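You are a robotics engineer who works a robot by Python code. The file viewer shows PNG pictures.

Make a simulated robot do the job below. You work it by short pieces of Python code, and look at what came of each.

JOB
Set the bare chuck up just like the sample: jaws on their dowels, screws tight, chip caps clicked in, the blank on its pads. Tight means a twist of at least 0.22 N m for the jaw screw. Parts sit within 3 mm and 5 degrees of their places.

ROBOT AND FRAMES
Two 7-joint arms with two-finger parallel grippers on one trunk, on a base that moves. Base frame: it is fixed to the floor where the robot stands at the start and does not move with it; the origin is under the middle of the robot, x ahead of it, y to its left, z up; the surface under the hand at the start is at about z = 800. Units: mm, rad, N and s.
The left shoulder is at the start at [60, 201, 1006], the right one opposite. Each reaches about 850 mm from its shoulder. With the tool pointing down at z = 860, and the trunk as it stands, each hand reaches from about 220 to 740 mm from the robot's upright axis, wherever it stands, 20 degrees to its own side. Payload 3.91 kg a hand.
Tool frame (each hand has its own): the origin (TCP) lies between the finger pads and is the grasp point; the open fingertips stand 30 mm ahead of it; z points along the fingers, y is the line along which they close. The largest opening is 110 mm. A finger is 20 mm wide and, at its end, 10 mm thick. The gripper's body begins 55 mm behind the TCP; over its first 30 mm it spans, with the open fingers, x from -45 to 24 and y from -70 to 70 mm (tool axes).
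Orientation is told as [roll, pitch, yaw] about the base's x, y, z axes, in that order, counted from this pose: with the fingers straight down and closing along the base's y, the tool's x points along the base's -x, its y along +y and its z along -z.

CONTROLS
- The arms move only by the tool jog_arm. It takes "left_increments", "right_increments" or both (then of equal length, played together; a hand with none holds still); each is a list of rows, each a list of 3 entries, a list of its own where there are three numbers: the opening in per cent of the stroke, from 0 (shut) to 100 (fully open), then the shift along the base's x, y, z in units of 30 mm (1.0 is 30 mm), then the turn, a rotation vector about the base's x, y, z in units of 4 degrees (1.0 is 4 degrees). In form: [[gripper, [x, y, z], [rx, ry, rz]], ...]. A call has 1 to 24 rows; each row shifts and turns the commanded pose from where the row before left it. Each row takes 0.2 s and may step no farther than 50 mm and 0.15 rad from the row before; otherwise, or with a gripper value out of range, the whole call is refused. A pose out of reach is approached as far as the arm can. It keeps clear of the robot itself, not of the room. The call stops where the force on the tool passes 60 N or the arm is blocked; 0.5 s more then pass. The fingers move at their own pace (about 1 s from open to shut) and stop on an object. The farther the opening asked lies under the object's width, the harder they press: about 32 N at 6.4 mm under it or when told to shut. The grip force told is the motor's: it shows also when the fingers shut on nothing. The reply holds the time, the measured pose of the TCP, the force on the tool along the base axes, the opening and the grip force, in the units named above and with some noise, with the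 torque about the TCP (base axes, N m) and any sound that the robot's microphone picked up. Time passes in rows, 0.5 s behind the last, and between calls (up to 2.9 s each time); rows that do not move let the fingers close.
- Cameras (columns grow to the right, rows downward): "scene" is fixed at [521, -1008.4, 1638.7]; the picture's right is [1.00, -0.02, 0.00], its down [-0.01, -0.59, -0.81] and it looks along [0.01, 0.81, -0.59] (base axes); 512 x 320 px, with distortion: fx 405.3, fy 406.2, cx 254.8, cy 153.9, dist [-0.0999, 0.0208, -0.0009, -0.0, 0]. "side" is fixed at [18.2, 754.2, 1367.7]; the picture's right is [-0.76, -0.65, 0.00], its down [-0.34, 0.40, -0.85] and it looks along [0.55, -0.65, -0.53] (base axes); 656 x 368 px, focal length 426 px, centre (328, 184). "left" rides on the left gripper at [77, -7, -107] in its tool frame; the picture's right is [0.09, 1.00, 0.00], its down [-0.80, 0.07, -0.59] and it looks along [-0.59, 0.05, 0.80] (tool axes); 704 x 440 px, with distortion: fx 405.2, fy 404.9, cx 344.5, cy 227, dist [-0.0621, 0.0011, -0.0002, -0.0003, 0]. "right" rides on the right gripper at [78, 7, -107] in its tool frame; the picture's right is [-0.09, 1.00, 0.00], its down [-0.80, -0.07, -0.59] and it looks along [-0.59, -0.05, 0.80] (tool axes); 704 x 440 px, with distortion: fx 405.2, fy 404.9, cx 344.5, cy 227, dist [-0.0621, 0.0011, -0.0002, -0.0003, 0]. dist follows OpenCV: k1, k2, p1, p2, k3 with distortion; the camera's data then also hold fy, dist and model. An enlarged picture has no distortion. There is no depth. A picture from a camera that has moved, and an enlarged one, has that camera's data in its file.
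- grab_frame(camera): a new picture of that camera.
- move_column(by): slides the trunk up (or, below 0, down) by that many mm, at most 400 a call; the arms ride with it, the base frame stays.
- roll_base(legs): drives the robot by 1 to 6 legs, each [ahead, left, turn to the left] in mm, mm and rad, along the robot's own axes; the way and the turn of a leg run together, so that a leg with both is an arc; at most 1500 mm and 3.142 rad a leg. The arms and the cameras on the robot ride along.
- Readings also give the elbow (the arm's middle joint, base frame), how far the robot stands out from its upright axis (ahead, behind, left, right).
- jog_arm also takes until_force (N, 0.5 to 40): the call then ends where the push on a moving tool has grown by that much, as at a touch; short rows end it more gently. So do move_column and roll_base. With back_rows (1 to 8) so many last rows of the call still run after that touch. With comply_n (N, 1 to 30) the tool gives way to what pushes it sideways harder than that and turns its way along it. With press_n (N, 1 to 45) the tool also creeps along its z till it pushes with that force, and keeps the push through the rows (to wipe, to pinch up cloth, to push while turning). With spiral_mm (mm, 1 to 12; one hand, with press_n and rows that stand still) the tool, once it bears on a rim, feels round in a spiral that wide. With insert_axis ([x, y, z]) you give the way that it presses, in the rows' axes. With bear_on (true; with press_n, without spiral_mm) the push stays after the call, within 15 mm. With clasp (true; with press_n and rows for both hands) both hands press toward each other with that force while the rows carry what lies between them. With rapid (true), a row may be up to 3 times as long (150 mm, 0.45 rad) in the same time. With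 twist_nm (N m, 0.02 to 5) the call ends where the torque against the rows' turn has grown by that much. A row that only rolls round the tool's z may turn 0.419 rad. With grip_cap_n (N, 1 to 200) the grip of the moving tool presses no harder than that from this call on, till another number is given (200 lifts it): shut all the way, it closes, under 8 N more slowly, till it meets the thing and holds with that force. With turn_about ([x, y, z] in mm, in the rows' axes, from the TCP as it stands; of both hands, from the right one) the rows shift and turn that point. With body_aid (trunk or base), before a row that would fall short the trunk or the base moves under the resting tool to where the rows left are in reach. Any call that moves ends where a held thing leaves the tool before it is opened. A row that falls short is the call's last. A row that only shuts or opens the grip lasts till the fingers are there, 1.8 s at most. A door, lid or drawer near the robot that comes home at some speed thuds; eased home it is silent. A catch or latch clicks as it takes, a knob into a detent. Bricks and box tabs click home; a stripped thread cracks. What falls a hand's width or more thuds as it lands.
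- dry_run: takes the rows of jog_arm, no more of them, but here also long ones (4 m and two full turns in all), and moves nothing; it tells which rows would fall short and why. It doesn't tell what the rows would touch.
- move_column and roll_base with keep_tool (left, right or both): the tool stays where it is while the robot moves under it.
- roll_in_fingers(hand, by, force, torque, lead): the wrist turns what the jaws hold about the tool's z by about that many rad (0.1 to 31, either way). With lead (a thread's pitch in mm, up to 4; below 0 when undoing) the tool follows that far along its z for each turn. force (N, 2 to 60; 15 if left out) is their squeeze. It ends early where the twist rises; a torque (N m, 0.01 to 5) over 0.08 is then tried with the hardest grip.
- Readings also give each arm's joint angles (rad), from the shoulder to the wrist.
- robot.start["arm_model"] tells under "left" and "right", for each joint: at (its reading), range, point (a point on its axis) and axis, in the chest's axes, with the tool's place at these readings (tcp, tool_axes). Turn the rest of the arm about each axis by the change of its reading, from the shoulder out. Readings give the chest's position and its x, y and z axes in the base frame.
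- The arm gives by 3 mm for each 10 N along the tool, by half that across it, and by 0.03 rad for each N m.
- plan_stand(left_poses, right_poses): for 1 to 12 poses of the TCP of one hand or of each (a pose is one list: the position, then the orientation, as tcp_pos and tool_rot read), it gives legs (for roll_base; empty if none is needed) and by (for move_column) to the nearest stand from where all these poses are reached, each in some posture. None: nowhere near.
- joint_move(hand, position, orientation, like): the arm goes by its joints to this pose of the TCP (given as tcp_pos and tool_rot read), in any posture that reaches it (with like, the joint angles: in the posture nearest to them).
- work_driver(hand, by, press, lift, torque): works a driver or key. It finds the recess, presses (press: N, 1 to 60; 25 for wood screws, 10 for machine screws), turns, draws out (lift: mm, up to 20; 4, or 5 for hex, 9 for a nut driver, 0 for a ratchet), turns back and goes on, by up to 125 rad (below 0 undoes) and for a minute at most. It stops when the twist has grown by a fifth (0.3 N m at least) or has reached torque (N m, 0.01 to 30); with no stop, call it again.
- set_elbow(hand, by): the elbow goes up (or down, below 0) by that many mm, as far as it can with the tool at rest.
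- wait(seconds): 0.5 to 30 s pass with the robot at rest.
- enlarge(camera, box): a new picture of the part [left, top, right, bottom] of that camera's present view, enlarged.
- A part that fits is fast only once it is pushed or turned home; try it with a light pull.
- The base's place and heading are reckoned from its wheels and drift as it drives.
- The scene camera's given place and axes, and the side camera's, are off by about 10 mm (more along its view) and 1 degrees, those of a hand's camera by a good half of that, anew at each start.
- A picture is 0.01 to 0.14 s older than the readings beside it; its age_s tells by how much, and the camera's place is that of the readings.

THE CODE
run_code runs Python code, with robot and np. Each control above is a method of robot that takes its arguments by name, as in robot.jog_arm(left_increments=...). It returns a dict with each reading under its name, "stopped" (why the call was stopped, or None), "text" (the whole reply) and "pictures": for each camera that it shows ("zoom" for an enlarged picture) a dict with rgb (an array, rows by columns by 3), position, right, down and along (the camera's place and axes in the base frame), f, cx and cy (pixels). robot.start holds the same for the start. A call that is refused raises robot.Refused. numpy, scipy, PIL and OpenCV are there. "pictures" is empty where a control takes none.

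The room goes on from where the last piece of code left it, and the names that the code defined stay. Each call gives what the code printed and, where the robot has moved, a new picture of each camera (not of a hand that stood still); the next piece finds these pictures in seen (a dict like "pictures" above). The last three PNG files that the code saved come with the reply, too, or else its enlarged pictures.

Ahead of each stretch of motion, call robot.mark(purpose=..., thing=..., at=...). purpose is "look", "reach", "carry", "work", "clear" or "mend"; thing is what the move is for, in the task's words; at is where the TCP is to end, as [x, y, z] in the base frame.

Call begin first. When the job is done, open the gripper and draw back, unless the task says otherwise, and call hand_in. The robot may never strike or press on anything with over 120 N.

Request:
begin()

```text
The code runs in /workdir/runs/start0.
time_s: 0.0
left_tcp_pos: [452.6, 143.5, 1090.2]
left_tool_rot: [-0.001, -0.001, 0.0]
left_contact_force: [0.1, 0.2, 0.5]
left_ft_torque: [-0.03, 0.02, -0.01]
left_gripper_width: 109.6
left_finger_force: 0.1
left_joint angles: [-0.415, 0.347, -0.056, 1.431, -0.309, 1.494, 0.407]
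left_elbow: [167.2, 265.0, 1317.7]
right_tcp_pos: [353.1, -131.1, 1139.9]
right_tool_rot: [0.001, 0.002, -0.002]
right_contact_force: [0.3, -0.2, 0.4]
right_ft_torque: [0.02, -0.01, -0.03]
right_gripper_width: 110.1
right_finger_force: 0.0
right_joint angles: [-0.354, 0.106, 0.227, 1.597, -0.316, 1.635, 0.593]
right_elbow: [93.9, -301.9, 1327.4]
trunk travel left (down, up): [-450.0, 140.0]
robot x, y, heading: [-2.1, 0.4, 0.002]
stands out: [502.0, 287.0, 338.0, 381.0]
chest position: [1.7, 0.2, 1005.5]
chest axes: [[1.0, 0.0, -0.0015], [0.0, 1.0, 0.0001], [0.0015, -0.0001, 1.0]]
at 0 s; pictures: scene, right, left, side
```

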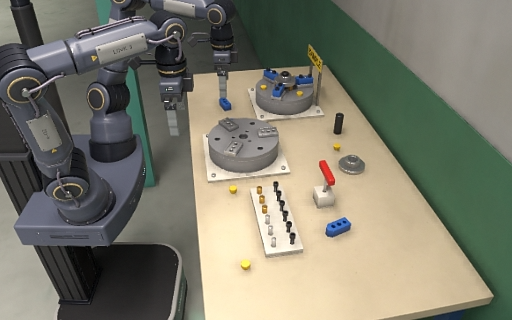

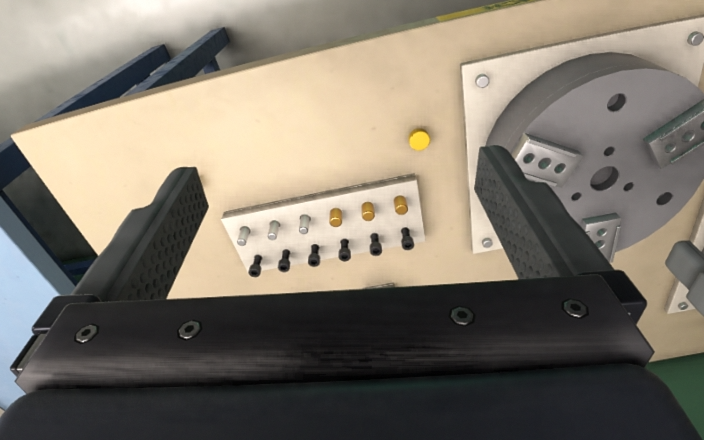

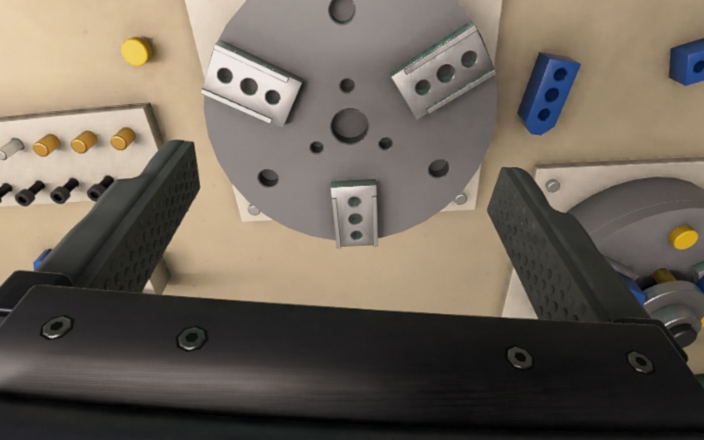

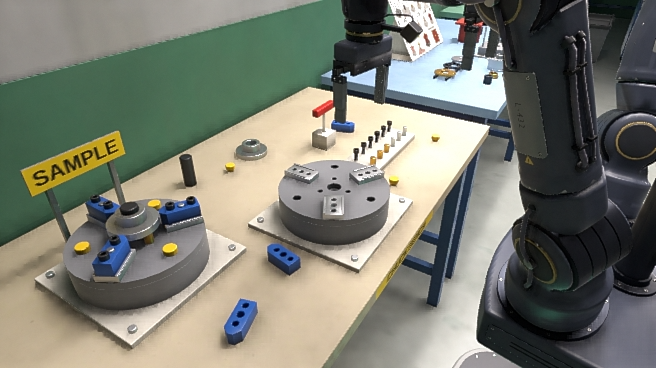

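```python
import numpy as np, cv2
from PIL import Image
print(robot.start.keys())
for k,v in robot.start['pictures'].items():
    print(k,{a:(b if a!='rgb' else b.shape) for a,b in v.items()})
print(robot.start['arm_model'])
def zs(cam,box,name):
    r=robot.enlarge(camera=cam,box=box)
    p=r['pictures']['zoom']
    Image.fromarray(p['rgb']).save(name)
    return p
z1=zs('side',[20,150,250,350],'z1.png')
z2=zs('side',[230,90,450,280],'z2.png')
z3=zs('scene',[230,40,350,130],'z3.png')
print(z1['rgb'].shape,{a:b for a,b in z1.items() if a!='rgb'})
```

```text
dict_keys(['stopped', 'text', 'time_s', 'left_tcp_pos', 'left_tool_rot', 'left_contact_force', 'left_ft_torque', 'left_gripper_width', 'left_finger_force', 'left_joint angles', 'left_elbow', 'right_tcp_pos', 'right_tool_rot', 'right_contact_force', 'right_ft_torque', 'right_gripper_width', 'right_finger_force', 'right_joint angles', 'right_elbow', 'trunk travel left (down, up)', 'robot x, y, heading', 'stands out', 'chest position', 'chest axes', 'pictures', 'arm_model'])
scene {'position': array([  521. , -1008.4,  1638.7]), 'right': array([ 0.9999, -0.0156,  0.    ]), 'down': array([-0.0092, -0.59  , -0.8073]), 'along': array([ 0.0126,  0.8072, -0.5901]), 'f': 405.3, 'cx': 254.8, 'cy': 153.9, 'fy': 406.2, 'dist': array([-0.0999,  0.0208, -0.0009, -0.    ,  0.    ]), 'model': 'radial', 'age_s': 0.102, 'rgb': (320, 512, 3)}
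right {'position': array([ 276.6, -123.1, 1248. ]), 'right': array([8.810e-02, 9.961e-01, 8.000e-04]), 'down': array([ 0.8015, -0.0713,  0.5937]), 'along': array([ 0.5914, -0.0517, -0.8047]), 'f': 405.2, 'cx': 344.5, 'cy': 227.0, 'fy': 404.9, 'dist': array([-0.0621,  0.0011, -0.0002, -0.0003,  0.    ]), 'model': 'radial', 'age_s': 0.105, 'rgb': (440, 704, 3)}
left {'position': array([ 375.1,  135.3, 1199.1]), 'right': array([-8.890e-02,  9.961e-01,  2.000e-04]), 'down': array([0.8016, 0.0715, 0.5935]), 'along': array([ 0.5911,  0.0528, -0.8048]), 'f': 405.2, 'cx': 344.5, 'cy': 227.0, 'fy': 404.9, 'dist': array([-0.0621,  0.0011, -0.0002, -0.0003,  0.    ]), 'model': 'radial', 'age_s': 0.102, 'rgb': (440, 704, 3)}
side {'position': array([  18.2,  754.2, 1367.7]), 'right': array([-0.7629, -0.6465,  0.    ]), 'down': array([-0.3413,  0.4028, -0.8493]), 'along': array([ 0.549 , -0.6479, -0.528 ]), 'f': 426.3, 'cx': 328.0, 'cy': 184.0, 'age_s': 0.111, 'rgb': (368, 656, 3)}
{'left': {'at': [-0.41591, 0.34732, -0.05515, 1.43204, -0.30857, 1.49365, 0.40631], 'range': [[-2.25147, 2.25147], [-1.46608, 2.05949], [-2.56563, 2.56563], [0.03491, 2.6529], [-2.86234, 2.86234], [-2.00713, 2.00713], [-3.00197, 3.00197]], 'point': [[58.8, 146.3, -150.9], [58.5, 201.5, 0.3], [90.0, 221.1, 94.7], [163.3, 266.8, 314.9], [254.8, 227.4, 307.5], [449.1, 143.6, 291.7], [449.3, 143.6, 221.7]], 'axis': [[-0.0014, 0.343, 0.9394], [0.4045, 0.8593, -0.3131], [-0.3101, -0.1933, -0.9309], [0.3564, 0.8841, -0.3023], [-0.9158, 0.3947, 0.0745], [0.3958, 0.9183, 0.0006], [-0.0026, 0.0005, 1.0]], 'slides': [False, False, False, False, False, False, False], 'tcp': [449.6, 143.6, 86.7], 'tool_axes': [[-1.0, 0.0006, -0.0026], [0.0007, 1.0, -0.0004], [0.0026, -0.0005, -1.0]]}, 'right': {'at': [-0.35413, 0.10699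, 0.22759, 1.5968, -0.31538, 1.63572, 0.59306], 'range': [[-2.25147, 2.25147], [-1.46608, 2.05949], [-2.56563, 2.56563], [0.03491, 2.6529], [-2.86234, 2.86234], [-2.00713, 2.00713], [-3.00197, 3.00197]], 'point': [[58.8, -146.2, -150.9], [58.5, -201.4, 0.3], [68.6, -232.4, 96.3], [91.9, -304.8, 320.4], [174.5, -249.1, 327.0], [350.1, -130.8, 341.1], [350.2, -130.8, 271.1]], 'axis': [[0.0014, 0.3429, -0.9394], [-0.3472, 0.8811, 0.3211], [0.0987, -0.3061, 0.9469], [-0.5486, 0.7771, 0.3085], [0.8274, 0.5577, 0.0665], [-0.5589, 0.8292, -0.0011], [0.0019, 0.0, -1.0]], 'slides': [False, False, False, False, False, False, False], 'tcp': [350.4, -130.8, 136.1], 'tool_axes': [[-1.0, 0.0001, -0.0019], [0.0001, 1.0, 0.0], [0.0019, 0.0, -1.0]]}}
(368, 656, 3) {'position': array([  18.2,  754.2, 1367.7]), 'right': array([-0.7629, -0.6465,  0.    ]), 'down': array([-0.3413,  0.4028, -0.8493]), 'along': array([ 0.549 , -0.6479, -0.528 ]), 'f': 784.4, 'cx': 603.5, 'cy': 62.6, 'age_s': 0.111}
at 0 s; pictures: z1.png, z2.png, z3.png
```

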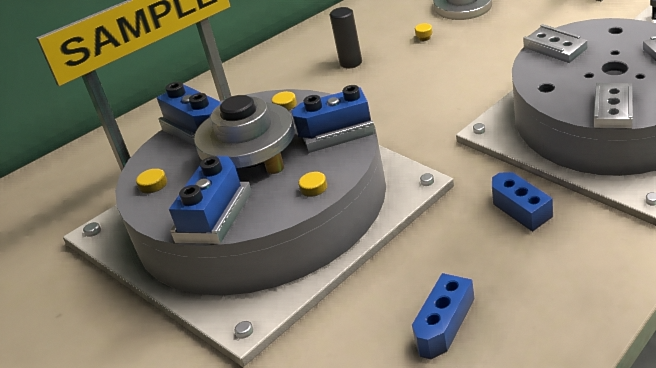

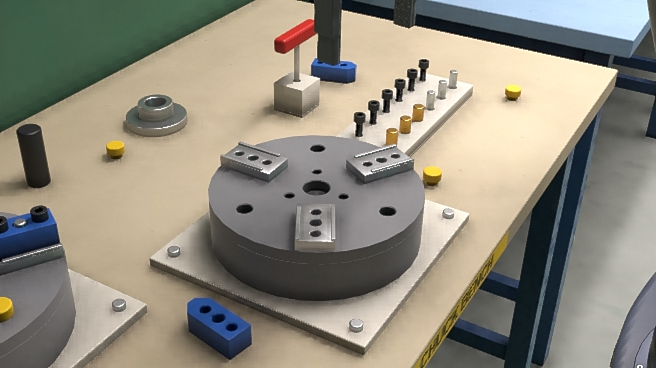

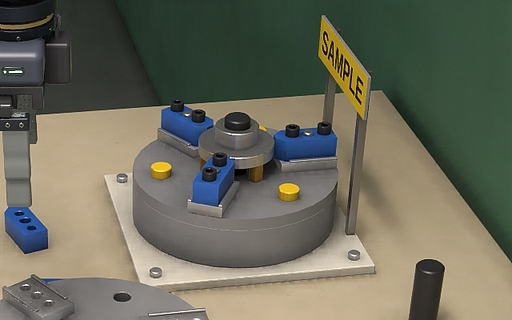

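```python
z1=zs('side',[80,185,190,285],'z1.png')
z2=zs('scene',[250,60,320,110],'z2.png')
z3=zs('left',[560,170,704,400],'z3.png')
```

```text
at 0 s; pictures: z1.png, z2.png, z3.png
```

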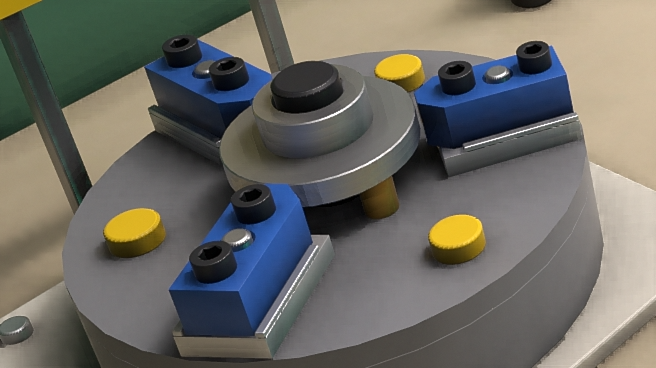

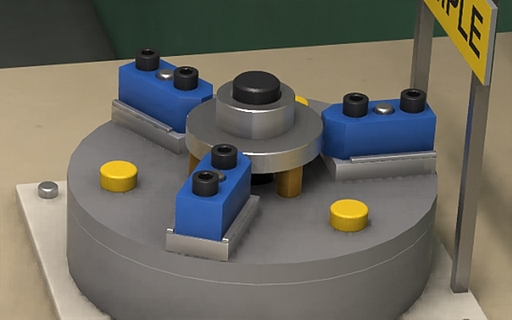

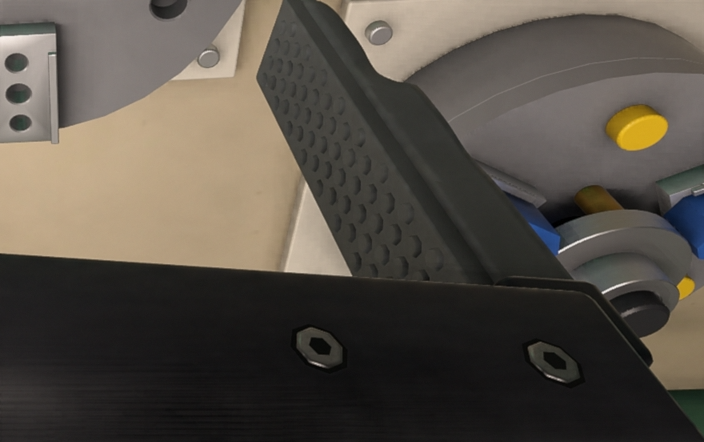

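```python
z1=zs('right',[210,150,440,295],'z1.png')
z2=zs('left',[190,0,510,260],'z2.png')
z3=zs('scene',[220,150,380,280],'z3.png')
```

```text
at 0 s; pictures: z1.png, z2.png, z3.png
```

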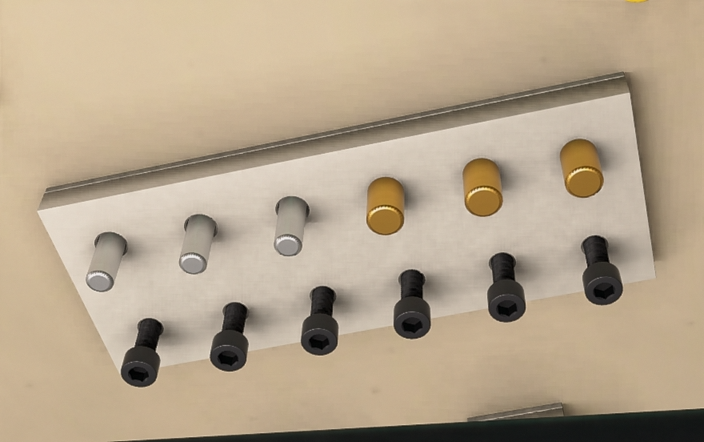

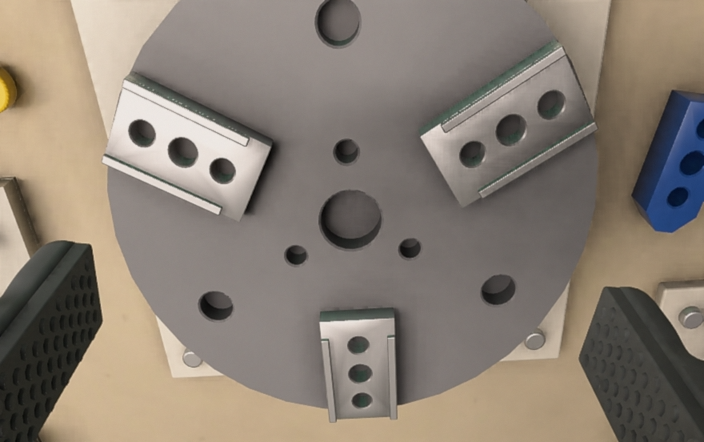

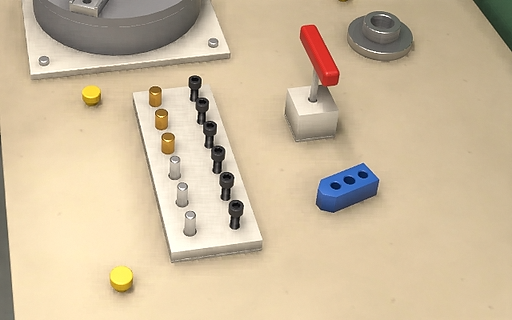

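```python
import pickle, os
def ray(p,u,v):
    f=p['f']; fy=p.get('fy',f)
    if 'dist' in p and p['dist'] is not None:
        K=np.array([[f,0,p['cx']],[0,fy,p['cy']],[0,0,1.]])
        xy=cv2.undistortPoints(np.array([[[u,v]]],float),K,np.array(p['dist'],float))[0,0]
    else:
        xy=np.array([(u-p['cx'])/f,(v-p['cy'])/fy])
    d=xy[0]*np.array(p['right'])+xy[1]*np.array(p['down'])+np.array(p['along'])
    return np.array(p['position'],float),d/np.linalg.norm(d)
def onz(p,u,v,z):
    o,d=ray(p,u,v); return o+d*(z-o[2])/d[2]
def proj(p,X):
    X=np.atleast_2d(np.array(X,float))-p['position']
    c=np.stack([X@p['right'],X@p['down'],X@p['along']],1)
    x=c[:,0]/c[:,2];y=c[:,1]/c[:,2]
    if 'dist' in p and p['dist'] is not None:
        k1,k2,p1,p2,k3=p['dist']; r2=x*x+y*y; s=1+k1*r2+k2*r2**2+k3*r2**3
        x,y=x*s+2*p1*x*y+p2*(r2+2*x*x), y*s+p1*(r2+2*y*y)+2*p2*x*y
    return np.stack([x*p['f']+p['cx'],y*p.get('fy',p['f'])+p['cy']],1)
def tri(obs):
    A=np.zeros((3,3));b=np.zeros(3);R=[]
    for p,u,v in obs:
        o,d=ray(p,u,v);M=np.eye(3)-np.outer(d,d);A+=M;b+=M@o;R.append((o,M))
    X=np.linalg.solve(A,b)
    return X,[round(float(np.linalg.norm(M@(X-o))),1) for o,M in R]
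np.set_printoptions(precision=2,suppress=True,linewidth=150)
S0=robot.start['pictures']
a=zs('side',[175,130,285,195],'z1.png')
b=zs('side',[295,90,405,160],'z2.png')
c=zs('side',[360,120,450,195],'z3.png')
```

```text
at 0 s; pictures: z1.png, z2.png, z3.png
```

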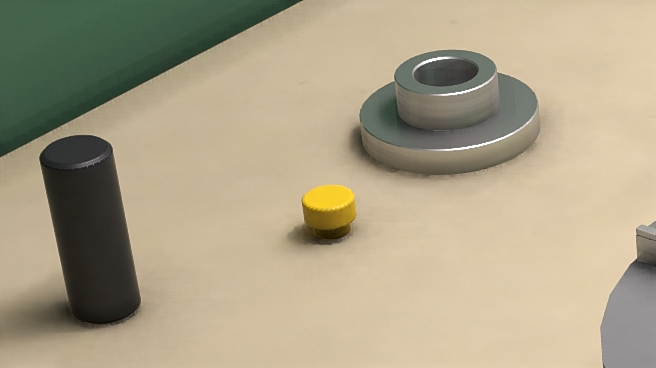

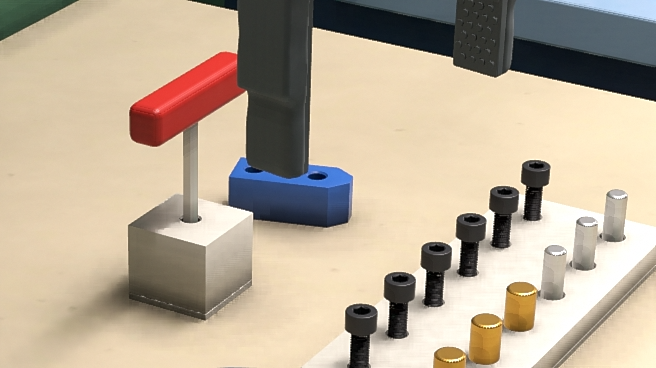

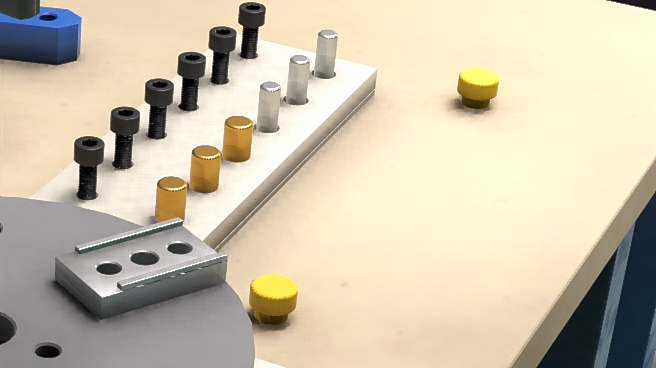

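```python
cs=zs('scene',[195,110,295,182],'z1.png')
cd=zs('side',[272,150,400,225],'z2.png')
cr=zs('right',[480,50,704,280],'z3.png')
for n,p in S0.items(): Image.fromarray(p['rgb']).save('/workdir/runs/start0/s0_%s.jpg'%n)
```

```text
at 0 s; pictures: z1.png, z2.png, z3.png
```

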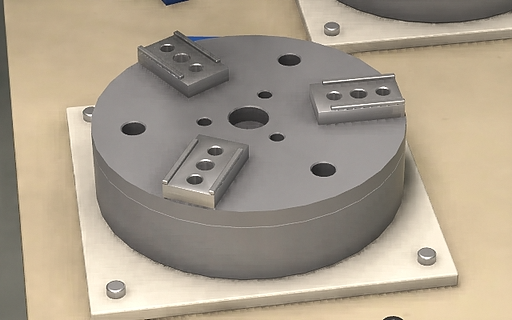

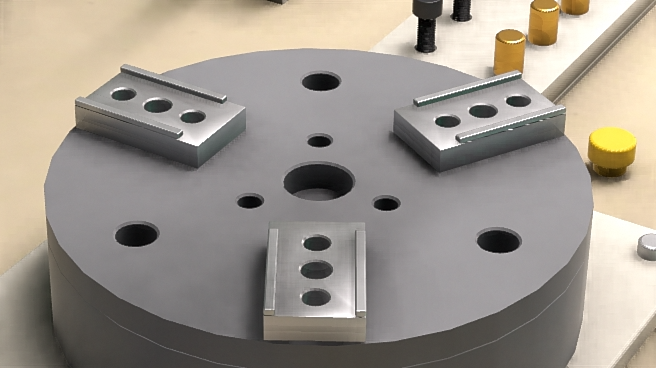

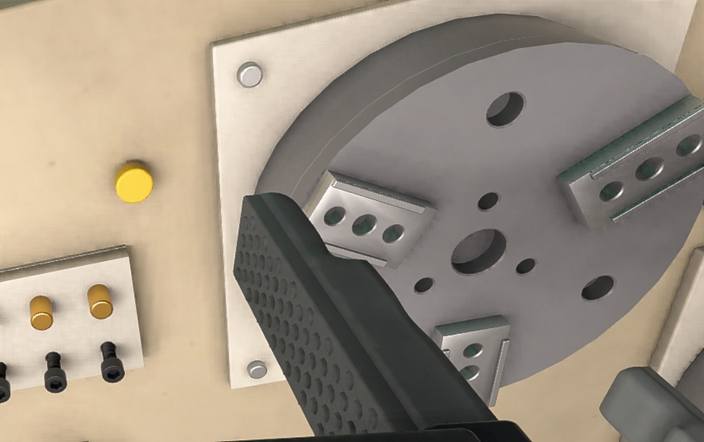

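```python
L0=z2; R0tray=z1; Sc0tray=z3
ob={'O':[(350,219),(248,118),(319,181),(479,252)],
'Pa':[(346,151),(204,121),(386,204),(488,201)],
'Pb':[(296,255),(277,137),(320,141),(424,285)],
'Pc':[(410,248),(265,95),(250,201),(526,266)],
'Ca':[(338,22),(133,128),(498,240),(505,109)],
'Cb':[(216,305),(323,169),(321,81),None],
'Cc':[(498,289),(290,60),(136,235),(597,288)],
'Ai':[(358,345),(333,96),(191,117),(473,350)],
'Am':[(359,373),(358,94),(157,105),None],
'Ao':[(361,400),(383,92),(123,94),None],
'Bi':[(223,170),(215,151),(448,121),(393,233)],
'Bm':[(183,151),(205,165),(483,111),(364,225)],
'Bo':[(141,133),(195,180),(518,100),(335,216)],
'Ci':[(472,154),(196,68),(317,243),(611,191)],
'Cm':[(511,129),(181,58),(316,269),(649,168)],
'Co':[(551,104),(167,48),(315,297),(689,145)]}
cams=[L0,cs,cd,cr]
for k,v in ob.items():
    X,e=tri([(c,*uv) for c,uv in zip(cams,v) if uv])
    s=''
    if v[3]:
        X2,e2=tri([(L0,*v[0]),(cr,*v[3])]); s=f'{X2} {e2}'
    print(k,X,e,s)
```

```text
O [508.88 146.63 871.41] [4.7, 10.0, 5.8, 7.1] [518.05 150.97 857.85] [3.6, 3.6]
Pa [475.15 141.72 871.42] [4.4, 9.8, 5.6, 7.3] [482.29 145.19 859.46] [4.1, 4.1]
Pb [530.61 120.06 871.42] [4.6, 9.6, 5.5, 6.4] [540.66 123.44 857.66] [2.6, 2.6]
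Pc [521.74 178.94 871.32] [5.5, 9.8, 5.5, 7.7] [533.7  186.29 853.57] [3.6, 3.6]
Ca [421.31 133.36 871.44] [4.4, 9.9, 5.9, 7.2] [425.53 135.81 863.28] [4.9, 4.9]
Cb [562.33  80.56 872.77] [2.6, 8.9, 6.4] 
Cc [541.78 229.91 871.12] [6.3, 9.6, 5.2, 9.2] [558.65 243.16 846.9 ] [4.1, 4.1]
Ai [574.97 157.28 883.96] [5.2, 10.5, 6.1, 7.5] [590.85 163.55 865.53] [1.7, 1.7]
Am [591.32 163.28 885.66] [3.2, 9.2, 6.0] 
Ao [610.49 166.23 885.62] [3.4, 9.1, 5.8] 
Bi [484.79  84.59 883.64] [3.8, 9.6, 5.6, 5.7] [491.04  86.11 874.61] [2.9, 2.9]
Bm [477.89  66.67 883.71] [3.3, 9.5, 5.8, 5.5] [483.05  67.45 876.58] [3.1, 3.1]
Bo [471.09  48.47 883.9 ] [2.8, 9.6, 5.9, 4.6] [475.25  48.96 878.67] [2.6, 2.6]
Ci [467.7  198.98 883.7 ] [5.4, 9.9, 5.0, 8.4] [476.16 206.12 869.01] [5.0, 5.0]
Cm [455.45 214.06 883.83] [5.8, 10.1, 5.3, 8.8] [463.38 222.   868.86] [5.6, 5.6]
Co [443.6  229.22 883.89] [5.9, 10.0, 5.1, 9.2] [450.74 237.29 869.94] [6.1, 6.1]
at 0 s; pictures: none, as the robot has not moved
```

```python
sj=zs('side',[200,230,330,350],'z1.png')
lj=zs('left',[500,20,704,150],'z2.png')
lt=zs('left',[0,20,180,230],'z3.png')
sd_pin=a; sd_key=b; sd_tray=c
```

```text
at 0 s; pictures: z1.png, z2.png, z3.png
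```

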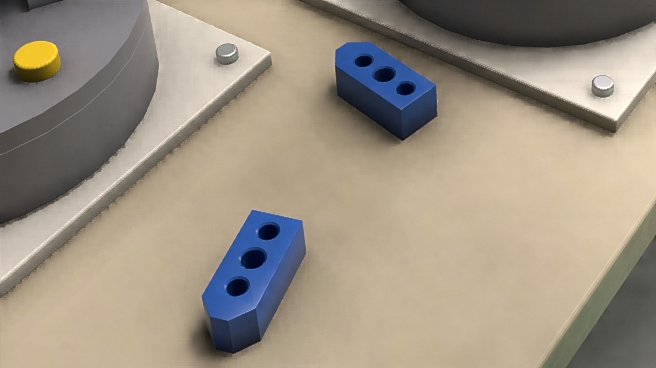

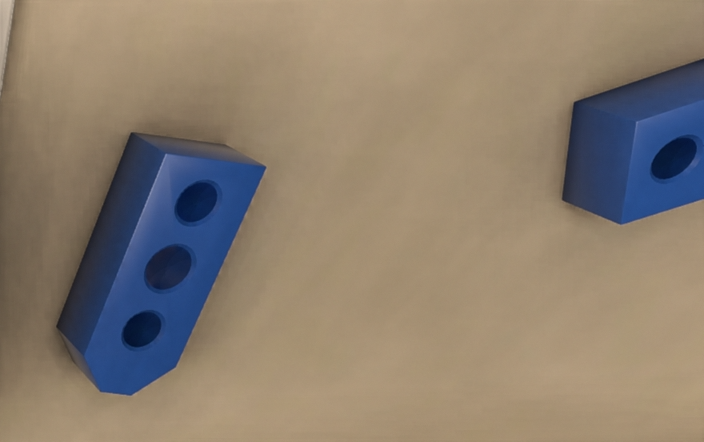

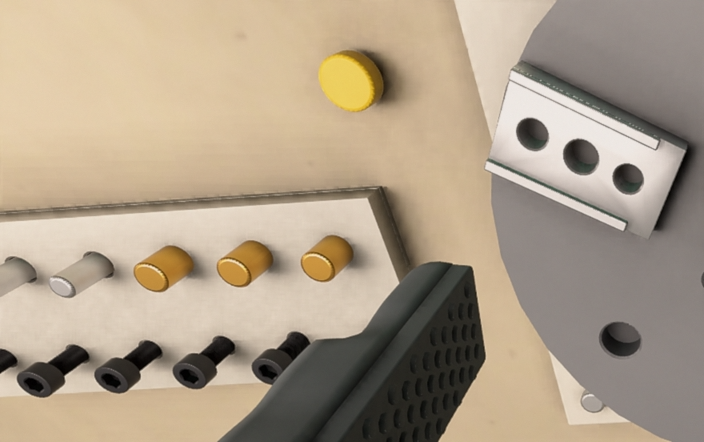

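```python
sc_pin=zs('scene',[290,105,400,180],'z1.png')
sc_jaw=zs('scene',[195,75,275,125],'z2.png')
sc_key=zs('scene',[280,155,400,245],'z3.png')
```

```text
at 0 s; pictures: z1.png, z2.png, z3.png
```

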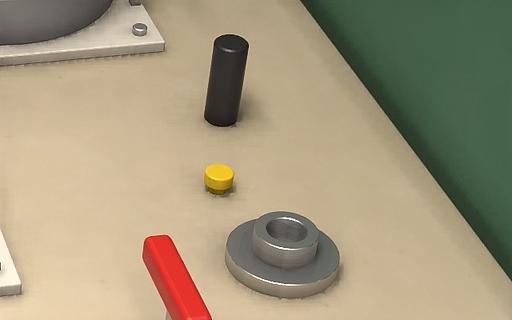

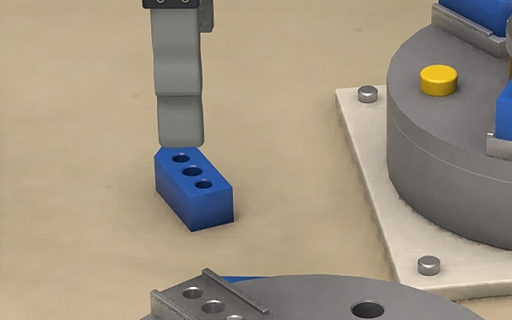

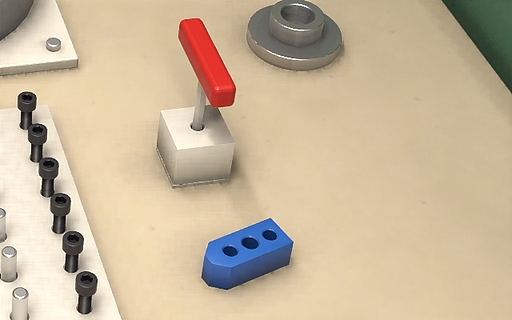

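```python
from scipy.optimize import least_squares
from scipy.spatial.transform import Rotation as Rot
OBS=[] # (camname, pic, pointname, u, v, sigma_px)
def addobs(cam,p,d,s=1.0):
    for k,uv in d.items():
        if uv is not None: OBS.append((cam,p,k,uv[0],uv[1],s))
for cn,c,i in zip(['left','scene','side','right'],cams,range(4)):
    addobs(cn,c,{k:v[i] for k,v in ob.items()})
addobs('right',R0tray,dict(D1=(288,245),D2=(194,263),D3=(100,282),Pd1=(583,181),Pd2=(483,201),Pd3=(385,219),S1=(603,291),S2=(507,307),S3=(412,323),S4=(319,341),S5=(228,357),S6=(139,374)))
addobs('scene',Sc0tray,dict(Pd1=(155,90),Pd2=(161,113),Pd3=(168,137),D1=(174,159),D2=(182,186),D3=(190,214),S1=(195,79),S2=(202,101),S3=(210,125),S4=(218,150),S5=(227,176),S6=(236,204),K1=(91.5,92),K2=(121,274)))
addobs('side',sd_tray,dict(Pd1=(171,184),Pd2=(205,153),Pd3=(238,123),D1=(269,87),D2=(299,60),D3=(327,34),S1=(89,143),S2=(125,114),S3=(159,86),S4=(192,59),S5=(222,33),S6=(252,9),K1=(273,288),K2=(478,78)))
addobs('left',lt,dict(Pd1=(318,266),Pd2=(235,271),Pd3=(151,276),D1=(61,287),S2=(192,375),S3=(111,379),S4=(35,383),K1=(347,82)))
addobs('right',cr,dict(K1=(133,184)))
addobs('side',sj,dict(J1o=(405,88),J1m=(384,75),J1i=(363,61),J2o=(268,231),J2m=(253,258),J2i=(237,287)))
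addobs('left',lj,dict(J1o=(196,202),J1m=(168,267),J1i=(142,329),J2o=(673,158)))
addobs('scene',sc_jaw,dict(J2o=(203,184),J2m=(192,171),J2i=(180,158)))
addobs('scene',sc_key,dict(J3o=(269,235),J3i=(230,250),KH=(198,127)))
addobs('side',sd_key,dict(J3o=(254,170),J3i=(317,176),KH=(192,218)))
addobs('scene',sc_pin,dict(PIN=(231,43),K3=(219,173),BL=(286,230)))
addobs('side',sd_pin,dict(PIN=(76,151),K3=(329,197),BL=(446,71)))
CN=['scene','side','left','right']
def corr(p,d):
    R=np.stack([p['right'],p['down'],p['along']],1).astype(float)
    U,_,Vt=np.linalg.svd(R);R=U@Vt
    q=dict(p); q['position']=np.array(p['position'],float)+R@d[:3]
    R2=R@Rot.from_rotvec(d[3:6]).as_matrix()
    q['right'],q['down'],q['along']=R2[:,0],R2[:,1],R2[:,2]
    return q
LEVEL=[['O','Pa','Pb','Pc','Ca','Cb','Cc'],['Ai','Am','Ao','Bi','Bm','Bo','Ci','Cm','Co'],['J1o','J1m','J1i','J2o','J2m','J2i','J3o','J3i'],['K1','K2','K3'],['D1','D2','D3'],['S1','S2','S3','S4','S5','S6'],['Pd1','Pd2','Pd3']]
def BA(verbose=True):
    names=sorted({o[2] for o in OBS}); idx={n:i for i,n in enumerate(names)}
    X0=np.array([tri([(o[1],o[3],o[4]) for o in OBS if o[2]==n])[0] for n in names])
    groups={}
    for o in OBS: groups.setdefault(id(o[1]),[]).append(o)
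    def res(x):
        D=x[:24].reshape(4,6);X=x[24:].reshape(-1,3);r=[]
        for g in groups.values():
            q=corr(g[0][1],D[CN.index(g[0][0])])
            r.append(((proj(q,X[[idx[o[2]] for o in g]])-np.array([[o[3],o[4]] for o in g]))/np.array([[o[5]] for o in g])).ravel())
        for i in range(4):
            s=1 if i<2 else .55
            r.append(D[i]/(s*np.array([7,7,12,.012,.012,.012])))
        for g in LEVEL:
            z=X[[idx[n] for n in g],2]; r.append((z-z.mean())/0.2)
        return np.concatenate(r)
    s=least_squares(res,np.r_[np.zeros(24),X0.ravel()],x_scale='jac',loss='soft_l1')
    D=s.x[:24].reshape(4,6);X=s.x[24:].reshape(-1,3)
    if verbose:
        print('rms',np.sqrt(np.mean(s.fun**2)))
        for i in range(4): print(CN[i],D[i,:3],np.degrees(D[i,3:]))
    return {CN[i]:D[i] for i in range(4)},{n:X[idx[n]] for n in names}
DC,PT=BA()
for k,v in PT.items(): print(k,v)
```

```text
rms 7.013941118395908
scene [ 3.92 -7.98  3.19] [-0.19  0.24  0.07]
side [-2.61 -0.37  0.14] [-0.22  0.41 -0.06]
left [-0.56  0.18  7.68] [ 0.35 -0.55  0.11]
right [-1.51 -2.61 -7.61] [-0.21  0.48 -0.33]
Ai [575.51 158.27 883.78]
Am [594.37 160.58 883.79]
Ao [613.38 163.4  883.77]
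BL [875.17  68.88 829.89]
Bi [485.13  86.23 883.8 ]
Bm [478.19  68.38 883.8 ]
Bo [471.49  50.15 883.83]
Ca [421.93 134.79 871.47]
Cb [564.57  78.75 871.48]
Cc [542.05 230.49 871.34]
Ci [468.24 199.93 883.78]
Cm [456.13 214.99 883.8 ]
Co [444.3  230.11 883.8 ]
D1 [ 577.33 -198.69  839.79]
D2 [ 583.54 -240.56  839.85]
D3 [ 590.32 -282.9   839.89]
J1i [500.25 334.24 821.41]
J1m [481.04 334.83 821.4 ]
J1o [462.09 335.55 821.44]
J2i [422.76 500.02 821.44]
J2m [431.24 482.3  821.44]
J2o [438.99 465.42 821.5 ]
J3i [ 759.21 -226.46  821.46]
J3o [ 793.56 -209.82  821.4 ]
K1 [476.9  -50.06 813.24]
K2 [ 515.22 -340.19  813.32]
K3 [843.22 170.48 813.36]
KH [ 751.39 -102.77  840.74]
O [509.25 147.8  871.47]
PIN [865.72 279.6  875.06]
Pa [475.62 142.93 871.44]
Pb [530.84 121.28 871.46]
Pc [522.05 179.87 871.45]
Pd1 [558.44 -73.68 834.19]
Pd2 [ 564.94 -115.35  834.18]
Pd3 [ 571.   -157.15  834.17]
S1 [608.38 -66.45 845.68]
S2 [ 614.38 -108.14  845.7 ]
S3 [ 620.61 -150.    845.67]
S4 [ 627.04 -192.06  845.7 ]
S5 [ 633.31 -233.36  845.64]
S6 [ 639.73 -275.22  845.68]
at 0 s; pictures: none, as the robot has not moved
```

```python
def showres(th=2):
    for o in OBS:
        r=proj(corr(o[1],DC[o[0]]),PT[o[2]])[0]-[o[3],o[4]]
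        if np.linalg.norm(r)>th: print(o[0],o[2],r)
showres()
for n,p in [('L0',L0),('lt',lt),('lj',lj),('cr',cr),('R0tray',R0tray),('cs',cs),('cd',cd)]:
    print(n,{a:b for a,b in p.items() if a!='rgb'})
```

```text
left Pd2 [-1.64  1.28]
left S2 [73.67 -3.09]
left S3 [75.22 -2.79]
left S4 [72.16 -2.15]
L0 {'position': array([ 375.1,  135.3, 1199.1]), 'right': array([-0.09,  1.  ,  0.  ]), 'down': array([0.8 , 0.07, 0.59]), 'along': array([ 0.59,  0.05, -0.8 ]), 'f': 667.7, 'cx': 342.1, 'cy': 386.4, 'age_s': 0.102}
lt {'position': array([ 375.1,  135.3, 1199.1]), 'right': array([-0.09,  1.  ,  0.  ]), 'down': array([0.8 , 0.07, 0.59]), 'along': array([ 0.59,  0.05, -0.8 ]), 'f': 793.7, 'cx': 770.3, 'cy': 435.2, 'age_s': 0.102}
lj {'position': array([ 375.1,  135.3, 1199.1]), 'right': array([-0.09,  1.  ,  0.  ]), 'down': array([0.8 , 0.07, 0.59]), 'along': array([ 0.59,  0.05, -0.8 ]), 'f': 1226.5, 'cx': -474.7, 'cy': 677.4, 'age_s': 0.102}
cr {'position': array([ 276.6, -123.1, 1248. ]), 'right': array([0.09, 1.  , 0.  ]), 'down': array([ 0.8 , -0.07,  0.59]), 'along': array([ 0.59, -0.05, -0.8 ]), 'f': 726.0, 'cx': -0.9, 'cy': 340.8, 'age_s': 0.105}
R0tray {'position': array([ 276.6, -123.1, 1248. ]), 'right': array([0.09, 1.  , 0.  ]), 'down': array([ 0.8 , -0.07,  0.59]), 'along': array([ 0.59, -0.05, -0.8 ]), 'f': 1222.0, 'cx': 411.6, 'cy': 234.5, 'age_s': 0.105}
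cs {'position': array([  521. , -1008.4,  1638.7]), 'right': array([ 1.  , -0.02,  0.  ]), 'down': array([-0.01, -0.59, -0.81]), 'along': array([ 0.01,  0.81, -0.59]), 'f': 1800.2, 'cx': 299.7, 'cy': 194.9, 'age_s': 0.102}
cd {'position': array([  18.2,  754.2, 1367.7]), 'right': array([-0.76, -0.65,  0.  ]), 'down': array([-0.34,  0.4 , -0.85]), 'along': array([ 0.55, -0.65, -0.53]), 'f': 2091.6, 'cx': 288.7, 'cy': 166.8, 'age_s': 0.111}
at 0 s; pictures: none, as the robot has not moved
```

```python
OBS=[(o if not(o[0]=='left' and o[2] in('S2','S3','S4')) else (o[0],o[1],'S%d'%(int(o[2][1])+1),)+o[3:]) for o in OBS]
DC,PT=BA(); showres(1.5)
for k,v in PT.items(): print(k,v)
O=PT['O']
for k in ob: 
    d=PT[k]-O; print(k,round(np.hypot(*d[:2]),1),round(np.degrees(np.arctan2(d[1],d[0])),1))
```

```text
rms 0.38601005530134613
scene [ 3.4  -8.98  2.99] [-0.26  0.33  0.07]
side [-3.32 -1.9  -0.14] [-0.32  0.37 -0.05]
left [ 0.14 -1.08  8.36] [-0.01 -0.67  0.09]
right [-2.21 -1.34 -5.33] [-0.13  0.61 -0.32]
right K1 [1.04 1.1 ]
Ai [577.09 158.36 883.13]
Am [596.08 160.64 883.15]
Ao [615.13 163.46 883.13]
BL [877.02  69.25 828.91]
Bi [486.54  86.25 883.16]
Bm [479.57  68.41 883.15]
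Bo [472.86  50.21 883.19]
Ca [423.34 134.83 870.8 ]
Cb [566.17  78.72 870.81]
Cc [543.64 230.62 870.67]
Ci [469.69 199.99 883.14]
Cm [457.58 215.05 883.17]
Co [445.74 230.16 883.17]
D1 [ 578.6  -198.64  839.22]
D2 [ 584.67 -239.93  839.22]
D3 [ 591.42 -282.16  839.25]
J1i [502.27 334.33 820.34]
J1m [483.01 334.89 820.32]
J1o [464.03 335.56 820.37]
J2i [424.69 500.21 820.35]
J2m [433.16 482.46 820.36]
J2o [441.05 465.31 820.39]
J3i [ 760.68 -225.99  820.38]
J3o [ 795.08 -209.37  820.31]
K1 [478.51 -50.21 812.3 ]
K2 [ 516.36 -339.67  812.38]
K3 [845.14 170.84 812.41]
KH [ 752.9  -102.36  839.8 ]
O [510.75 147.86 870.79]
PIN [867.78 279.97 874.25]
Pa [477.08 142.98 870.77]
Pb [532.35 121.33 870.79]
Pc [523.58 179.96 870.78]
Pd1 [559.8  -73.62 833.75]
Pd2 [ 566.2  -115.17  833.73]
Pd3 [ 572.24 -157.04  833.76]
S1 [609.93 -66.21 844.51]
S2 [ 615.66 -107.54  844.48]
S3 [ 621.95 -149.03  844.4 ]
S4 [ 628.25 -191.36  844.48]
S5 [ 634.62 -232.82  844.45]
S6 [ 641.05 -274.63  844.48]
O 0.0 0.0
Pa 34.0 -171.7
Pb 34.2 -50.9
Pc 34.6 68.2
Ca 88.4 -171.5
Cb 88.6 -51.3
Cc 89.0 68.3
Ai 67.2 9.0
Am 86.3 8.5
Ao 105.5 8.5
Bi 66.2 -111.5
Bm 85.4 -111.4
Bo 104.7 -111.2
Ci 66.4 128.2
Cm 85.7 128.4
Co 104.9 128.3
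at 0 s; pictures: none, as the robot has not moved
```

```python
sc=corr(S0['scene'],DC['scene']); sd=corr(S0['side'],DC['side']); rc=corr(S0['right'],DC['right'])
print('table edge',onz(sc,190,75,797),onz(sc,204,318,797),onz(rc,12,135,797),onz(rc,440,22,797), onz(sd,489,125,797),onz(sd,325,366,797))
print('far',onz(sc,494,297,797),onz(sc,327,68,797))
print('trunk plate',tri([(sc,145,160),(sd,478,320)]))
print('base front',onz(sc,187,285,250),onz(sc,187,285,150))
def P(x,y,z,yaw=0): return [x,y,z,0,0,yaw]
for nm,l,r in [('pin L',[P(868,280,880)],None),('blank L',[P(877,69,850)],None),('blank R',None,[P(877,69,850)]),('J3 R',None,[P(778,-217,835,0.45)]),('K3 L',[P(845,171,835)],None),
   ('all',[P(868,280,880),P(868,280,980),P(877,69,850),P(845,171,835),P(511,148,950),P(457,215,930,-0.9),P(433,482,835,-1.1),P(483,335,835)],[P(778,-217,835,0.45),P(753,-102,930),P(423,135,900),P(446,230,950,-0.9),P(478,-50,835),P(516,-340,835),P(473,50,950)])]:
    kw={}
    if l: kw['left_poses']=l
    if r: kw['right_poses']=r
    try:
        q=robot.plan_stand(**kw); print(nm,q['text'])
    except Exception as e: print(nm,e)
```

```text
table edge [252.06 790.59 797.  ] [ 420.38 -485.6   797.  ] [ 433.07 -548.04  797.  ] [353.79 -29.64 797.  ] [ 436.87 -556.13  797.  ] [277.52 453.43 797.  ]
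far [1127.53 -456.5   797.  ] [925.86 860.88 797.  ]
trunk plate (array([147.96, 179.39, 750.49]), [1.2, 1.2])
base front [272.91  -3.03 250.  ] [254.86  68.54 150.  ]
pin L legs: [[300.0, 0.0, 0.0], [0.0, 0.0, -0.262]]
by: -100.0
blank L legs: [[300.0, 0.0, 0.0], [0.0, 0.0, -0.262]]
by: -100.0
blank R legs: [[300.0, 75.0, 0.0], [0.0, 0.0, 0.262]]
by: -100.0
J3 R legs: [[225.0, 0.0, 0.0]]
by: -100.0
K3 L legs: [[300.0, 0.0, 0.0]]
by: -100.0
all legs: [[300.0, 150.0, 0.0], [0.0, 0.0, -0.262]]
by: -200.0
at 0 s; pictures: scene, side
```

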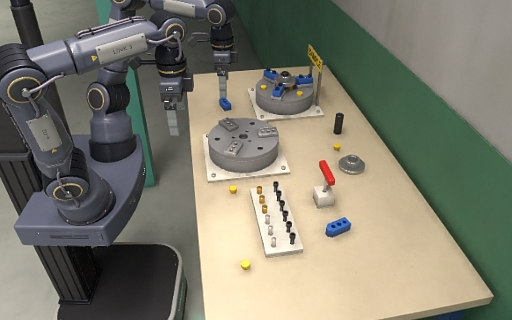

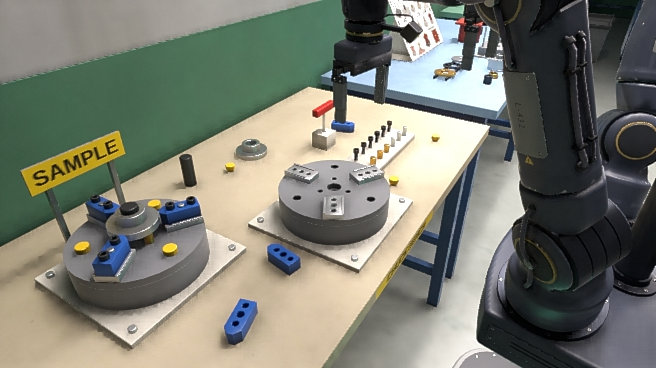

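```python
g1=zs('scene',[0,110,260,320],'z1.png')
g2=zs('side',[330,150,656,368],'z2.png')
g3=zs('right',[0,0,480,200],'z3.png')
```

```text
at 0 s; pictures: z1.png, z2.png, z3.png
```

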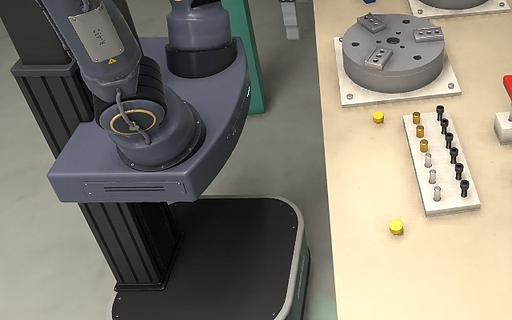

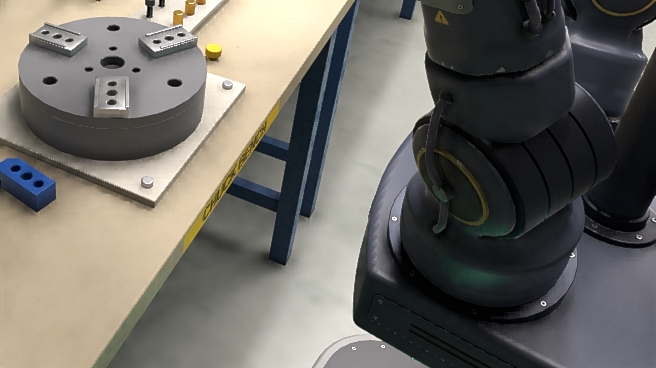

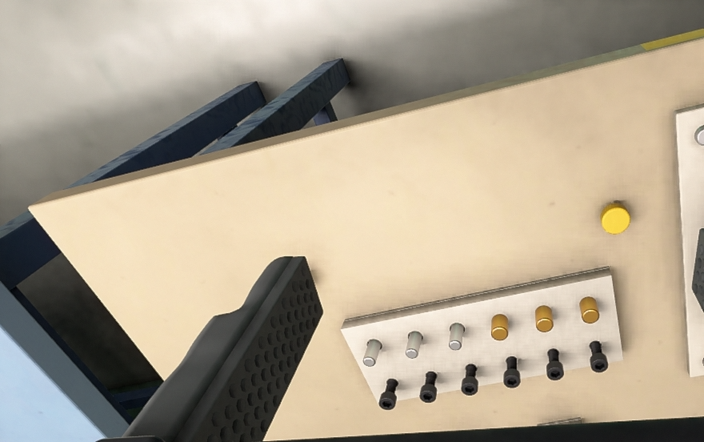

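```python
g1c=corr(g1,DC['scene']); g2c=corr(g2,DC['side'])
for z in (740,760,780,800):
    print(z,[onz(g1c,*uv,z)[:2].round() for uv in [(193,174),(215,155),(235,128),(245,100),(247,72),(240,38)]])
print([onz(g1c,*uv,690)[:2].round() for uv in [(196,200),(222,170),(243,135),(251,100)]])
print('base',[(z,onz(g1c,303,240,z).round(),onz(g1c,280,197,z).round(),onz(g1c,308,285,z).round()) for z in (150,200,250)])
print('leg',onz(g2c,280,263,0),onz(corr(g3,DC['right']),340,70,0))
AM=robot.start['arm_model']
def fk(h,q,full=False):
    m=AM[h]; R=np.eye(3); t=np.zeros(3); pts=[];axs=[]
    for i in range(7):
        p=R@np.array(m['point'][i])+t; a=R@np.array(m['axis'][i]); a/=np.linalg.norm(a)
        pts.append(p);axs.append(a)
        Ri=Rot.from_rotvec(a*(q[i]-m['at'][i])).as_matrix()
        R=Ri@R; t=Ri@(t-p)+p
    X=R@np.array(m['tcp'])+t; T=R@np.array(m['tool_axes']).T
    return (X,T,np.array(pts),np.array(axs)) if full else (X,T)
R0=np.diag([-1.,1,-1])
def rpy2R(r): return Rot.from_euler('xyz',r).as_matrix()@R0
def ik(h,X,T,q0=None,n=6):
    rg=np.array(AM[h]['range']); best=None; rs=np.random.RandomState(0)
    for k in range(n):
        s=np.array(AM[h]['at']) if q0 is None else np.array(q0)
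        if k: s=s+rs.randn(7)*.5
        s=np.clip(s,rg[:,0]+.06,rg[:,1]-.06)
        def f(q):
            x,t=fk(h,q); return np.r_[x-X,200*Rot.from_matrix(t@T.T).as_rotvec(),0.3*(q-s)]
        r=least_squares(f,s,bounds=(rg[:,0]+.05,rg[:,1]-.05))
        e=np.linalg.norm(r.fun[:6])
        if best is None or e<best[0]-.2: best=(e,r.x)
        if e<.5: break
    return best
print(fk('left',robot.start['left_joint angles']))
th=np.radians(8.5); Rz=lambda a:Rot.from_euler('z',a).as_matrix()
def test(h,X,yaw,tilt,base=(150,0),bth=th,cz=1005.5):
    T=Rz(yaw)@Rot.from_euler('y',-tilt).as_matrix()@R0
    b=Rz(bth)@np.array([base[0],base[1],0])
    e,q=ik(h,Rz(-bth)@(np.array(X,float)-b)-[0,0,cz],Rz(-bth)@T)
    return round(e,1),q
for tl in (0,15,25,35):
    t=np.radians(tl)
    print(tl,'pin',test('left',[868,280,880],th,t),'\n   blankL',test('left',[877,69,845],0,t),'\n   blankR',test('right',[877,69,845],.3,t),'\n   K3',test('left',[845,171,835],0,t),'\n   J3',test('right',[778,-217,835],.45,t))
```

```text
740 [array([  95., -146.]), array([127., -92.]), array([151.,  -6.]), array([154.,  93.]), array([136., 205.]), array([ 85., 362.])]
760 [array([ 104., -165.]), array([ 136., -112.]), array([159., -28.]), array([162.,  68.]), array([144., 178.]), array([ 95., 332.])]
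780 [array([ 114., -184.]), array([ 145., -132.]), array([168., -50.]), array([170.,  44.]), array([153., 151.]), array([104., 302.])]
800 [array([ 123., -203.]), array([ 153., -152.]), array([176., -72.]), array([178.,  20.]), array([162., 125.]), array([114., 272.])]
[array([  98., -172.]), array([132., -88.]), array([155.,  24.]), array([148., 153.])]
base [(150, array([225., 132., 150.]), array([129., 304., 150.]), array([259., -22., 150.])), (200, array([235.,  94., 200.]), array([142., 260., 200.]), array([268., -55., 200.])), (250, array([245.,  56., 250.]), array([155., 217., 250.]), array([277., -88., 250.]))]
leg [ 471.61 -470.59    0.  ] [ 482.21 -486.62    0.  ]
(array([449.94, 144.39,  86.92]), array([[-1., -0.,  0.],
       [-0.,  1., -0.],
       [-0., -0., -1.]]))
0 pin (np.float64(33.9), array([-0.11,  1.45, -0.04,  0.08, -0.31,  1.52,  0.09])) 
   blankL (np.float64(49.5), array([-0.37,  1.6 , -0.03,  0.08, -0.3 ,  1.41,  0.24])) 
   blankR (np.float64(24.8), array([-0.21,  1.54,  0.22,  0.08, -0.56,  1.51,  0.08])) 
   K3 (np.float64(15.8), array([-0.24,  1.56, -0.04,  0.08, -0.3 ,  1.52,  0.1 ])) 
   J3 (np.float64(0.0), array([ 0.28,  0.89,  0.15,  1.15, -0.52,  1.1 , -0.25]))
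15 pin (np.float64(0.0), array([-0.12,  1.37, -0.06,  0.26, -0.33,  1.29,  0.13])) 
   blankL (np.float64(13.4), array([-0.39,  1.61, -0.06,  0.08, -0.33,  1.28,  0.26])) 
   blankR (np.float64(0.0), array([-0.19,  1.36,  0.11,  0.48, -0.51,  1.15,  0.18])) 
   K3 (np.float64(0.0), array([-0.26,  1.32, -0.04,  0.62, -0.37,  1.05,  0.22])) 
   J3 (np.float64(0.0), array([ 0.4 ,  0.77,  0.23,  1.39, -0.52,  0.74, -0.26]))
25 pin (np.float64(0.0), array([-0.14,  1.17, -0.08,  0.71, -0.39,  0.89,  0.24])) 
   blankL (np.float64(0.0), array([-0.41,  1.47, -0.08,  0.43, -0.4 ,  0.98,  0.37])) 
   blankR (np.float64(0.0), array([-0.18,  1.22,  0.09,  0.81, -0.6 ,  0.81,  0.32])) 
   K3 (np.float64(0.0), array([-0.27,  1.2 , -0.07,  0.9 , -0.45,  0.72,  0.32])) 
   J3 (np.float64(0.0), array([ 0.51,  0.73,  0.31,  1.52, -0.55,  0.51, -0.27]))
35 pin (np.float64(0.0), array([-0.17,  1.08, -0.14,  0.95, -0.47,  0.57,  0.36])) 
   blankL (np.float64(0.0), array([-0.46,  1.35, -0.16,  0.75, -0.5 ,  0.64,  0.54])) 
   blankR (np.float64(0.0), array([-0.2 ,  1.14,  0.01,  1.03, -0.71,  0.51,  0.49])) 
   K3 (np.float64(0.0), array([-0.33,  1.15, -0.18,  1.1 , -0.51,  0.42,  0.46])) 
   J3 (np.float64(0.0), array([ 0.66,  0.73,  0.44,  1.62, -0.65,  0.3 , -0.24]))
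at 0 s; pictures: none, as the robot has not moved
```

```python
robot.mark(purpose='reach',thing='dowels (drive up to the bench so all parts are in reach)',at=[488,-69,1140])
r=robot.roll_base(legs=[[120,0,0.148]])
print(r['text'])
```

```text
time_s: 1.6
left_tcp_pos: [547.5, 220.2, 1091.3]
left_tool_rot: [0.0, 0.003, 0.15]
left_contact_force: [-0.2, 0.1, 0.1]
left_ft_torque: [0.0, 0.02, 0.01]
left_gripper_width: 109.6
left_finger_force: 0.1
left_joint angles: [-0.415, 0.349, -0.056, 1.429, -0.307, 1.496, 0.405]
left_elbow: [243.3, 293.9, 1320.3]
right_tcp_pos: [489.5, -67.8, 1141.1]
right_tool_rot: [-0.001, 0.001, 0.15]
right_contact_force: [0.2, 0.2, -1.4]
right_ft_torque: [0.0, 0.02, 0.02]
right_gripper_width: 110.1
right_finger_force: 0.2
right_joint angles: [-0.354, 0.108, 0.227, 1.595, -0.316, 1.637, 0.592]
right_elbow: [258.0, -278.1, 1323.9]
trunk travel left (down, up): [-450.0, 140.0]
robot x, y, heading: [117.6, 13.3, 0.15]
stands out: [503.0, 287.0, 338.0, 381.0]
chest position: [121.6, 8.9, 1007.0]
chest axes: [[0.9888, 0.1495, -0.0018], [-0.1495, 0.9888, 0.0001], [0.0018, 0.0002, 1.0]]
at 2 s; pictures: scene, right, left, side
```

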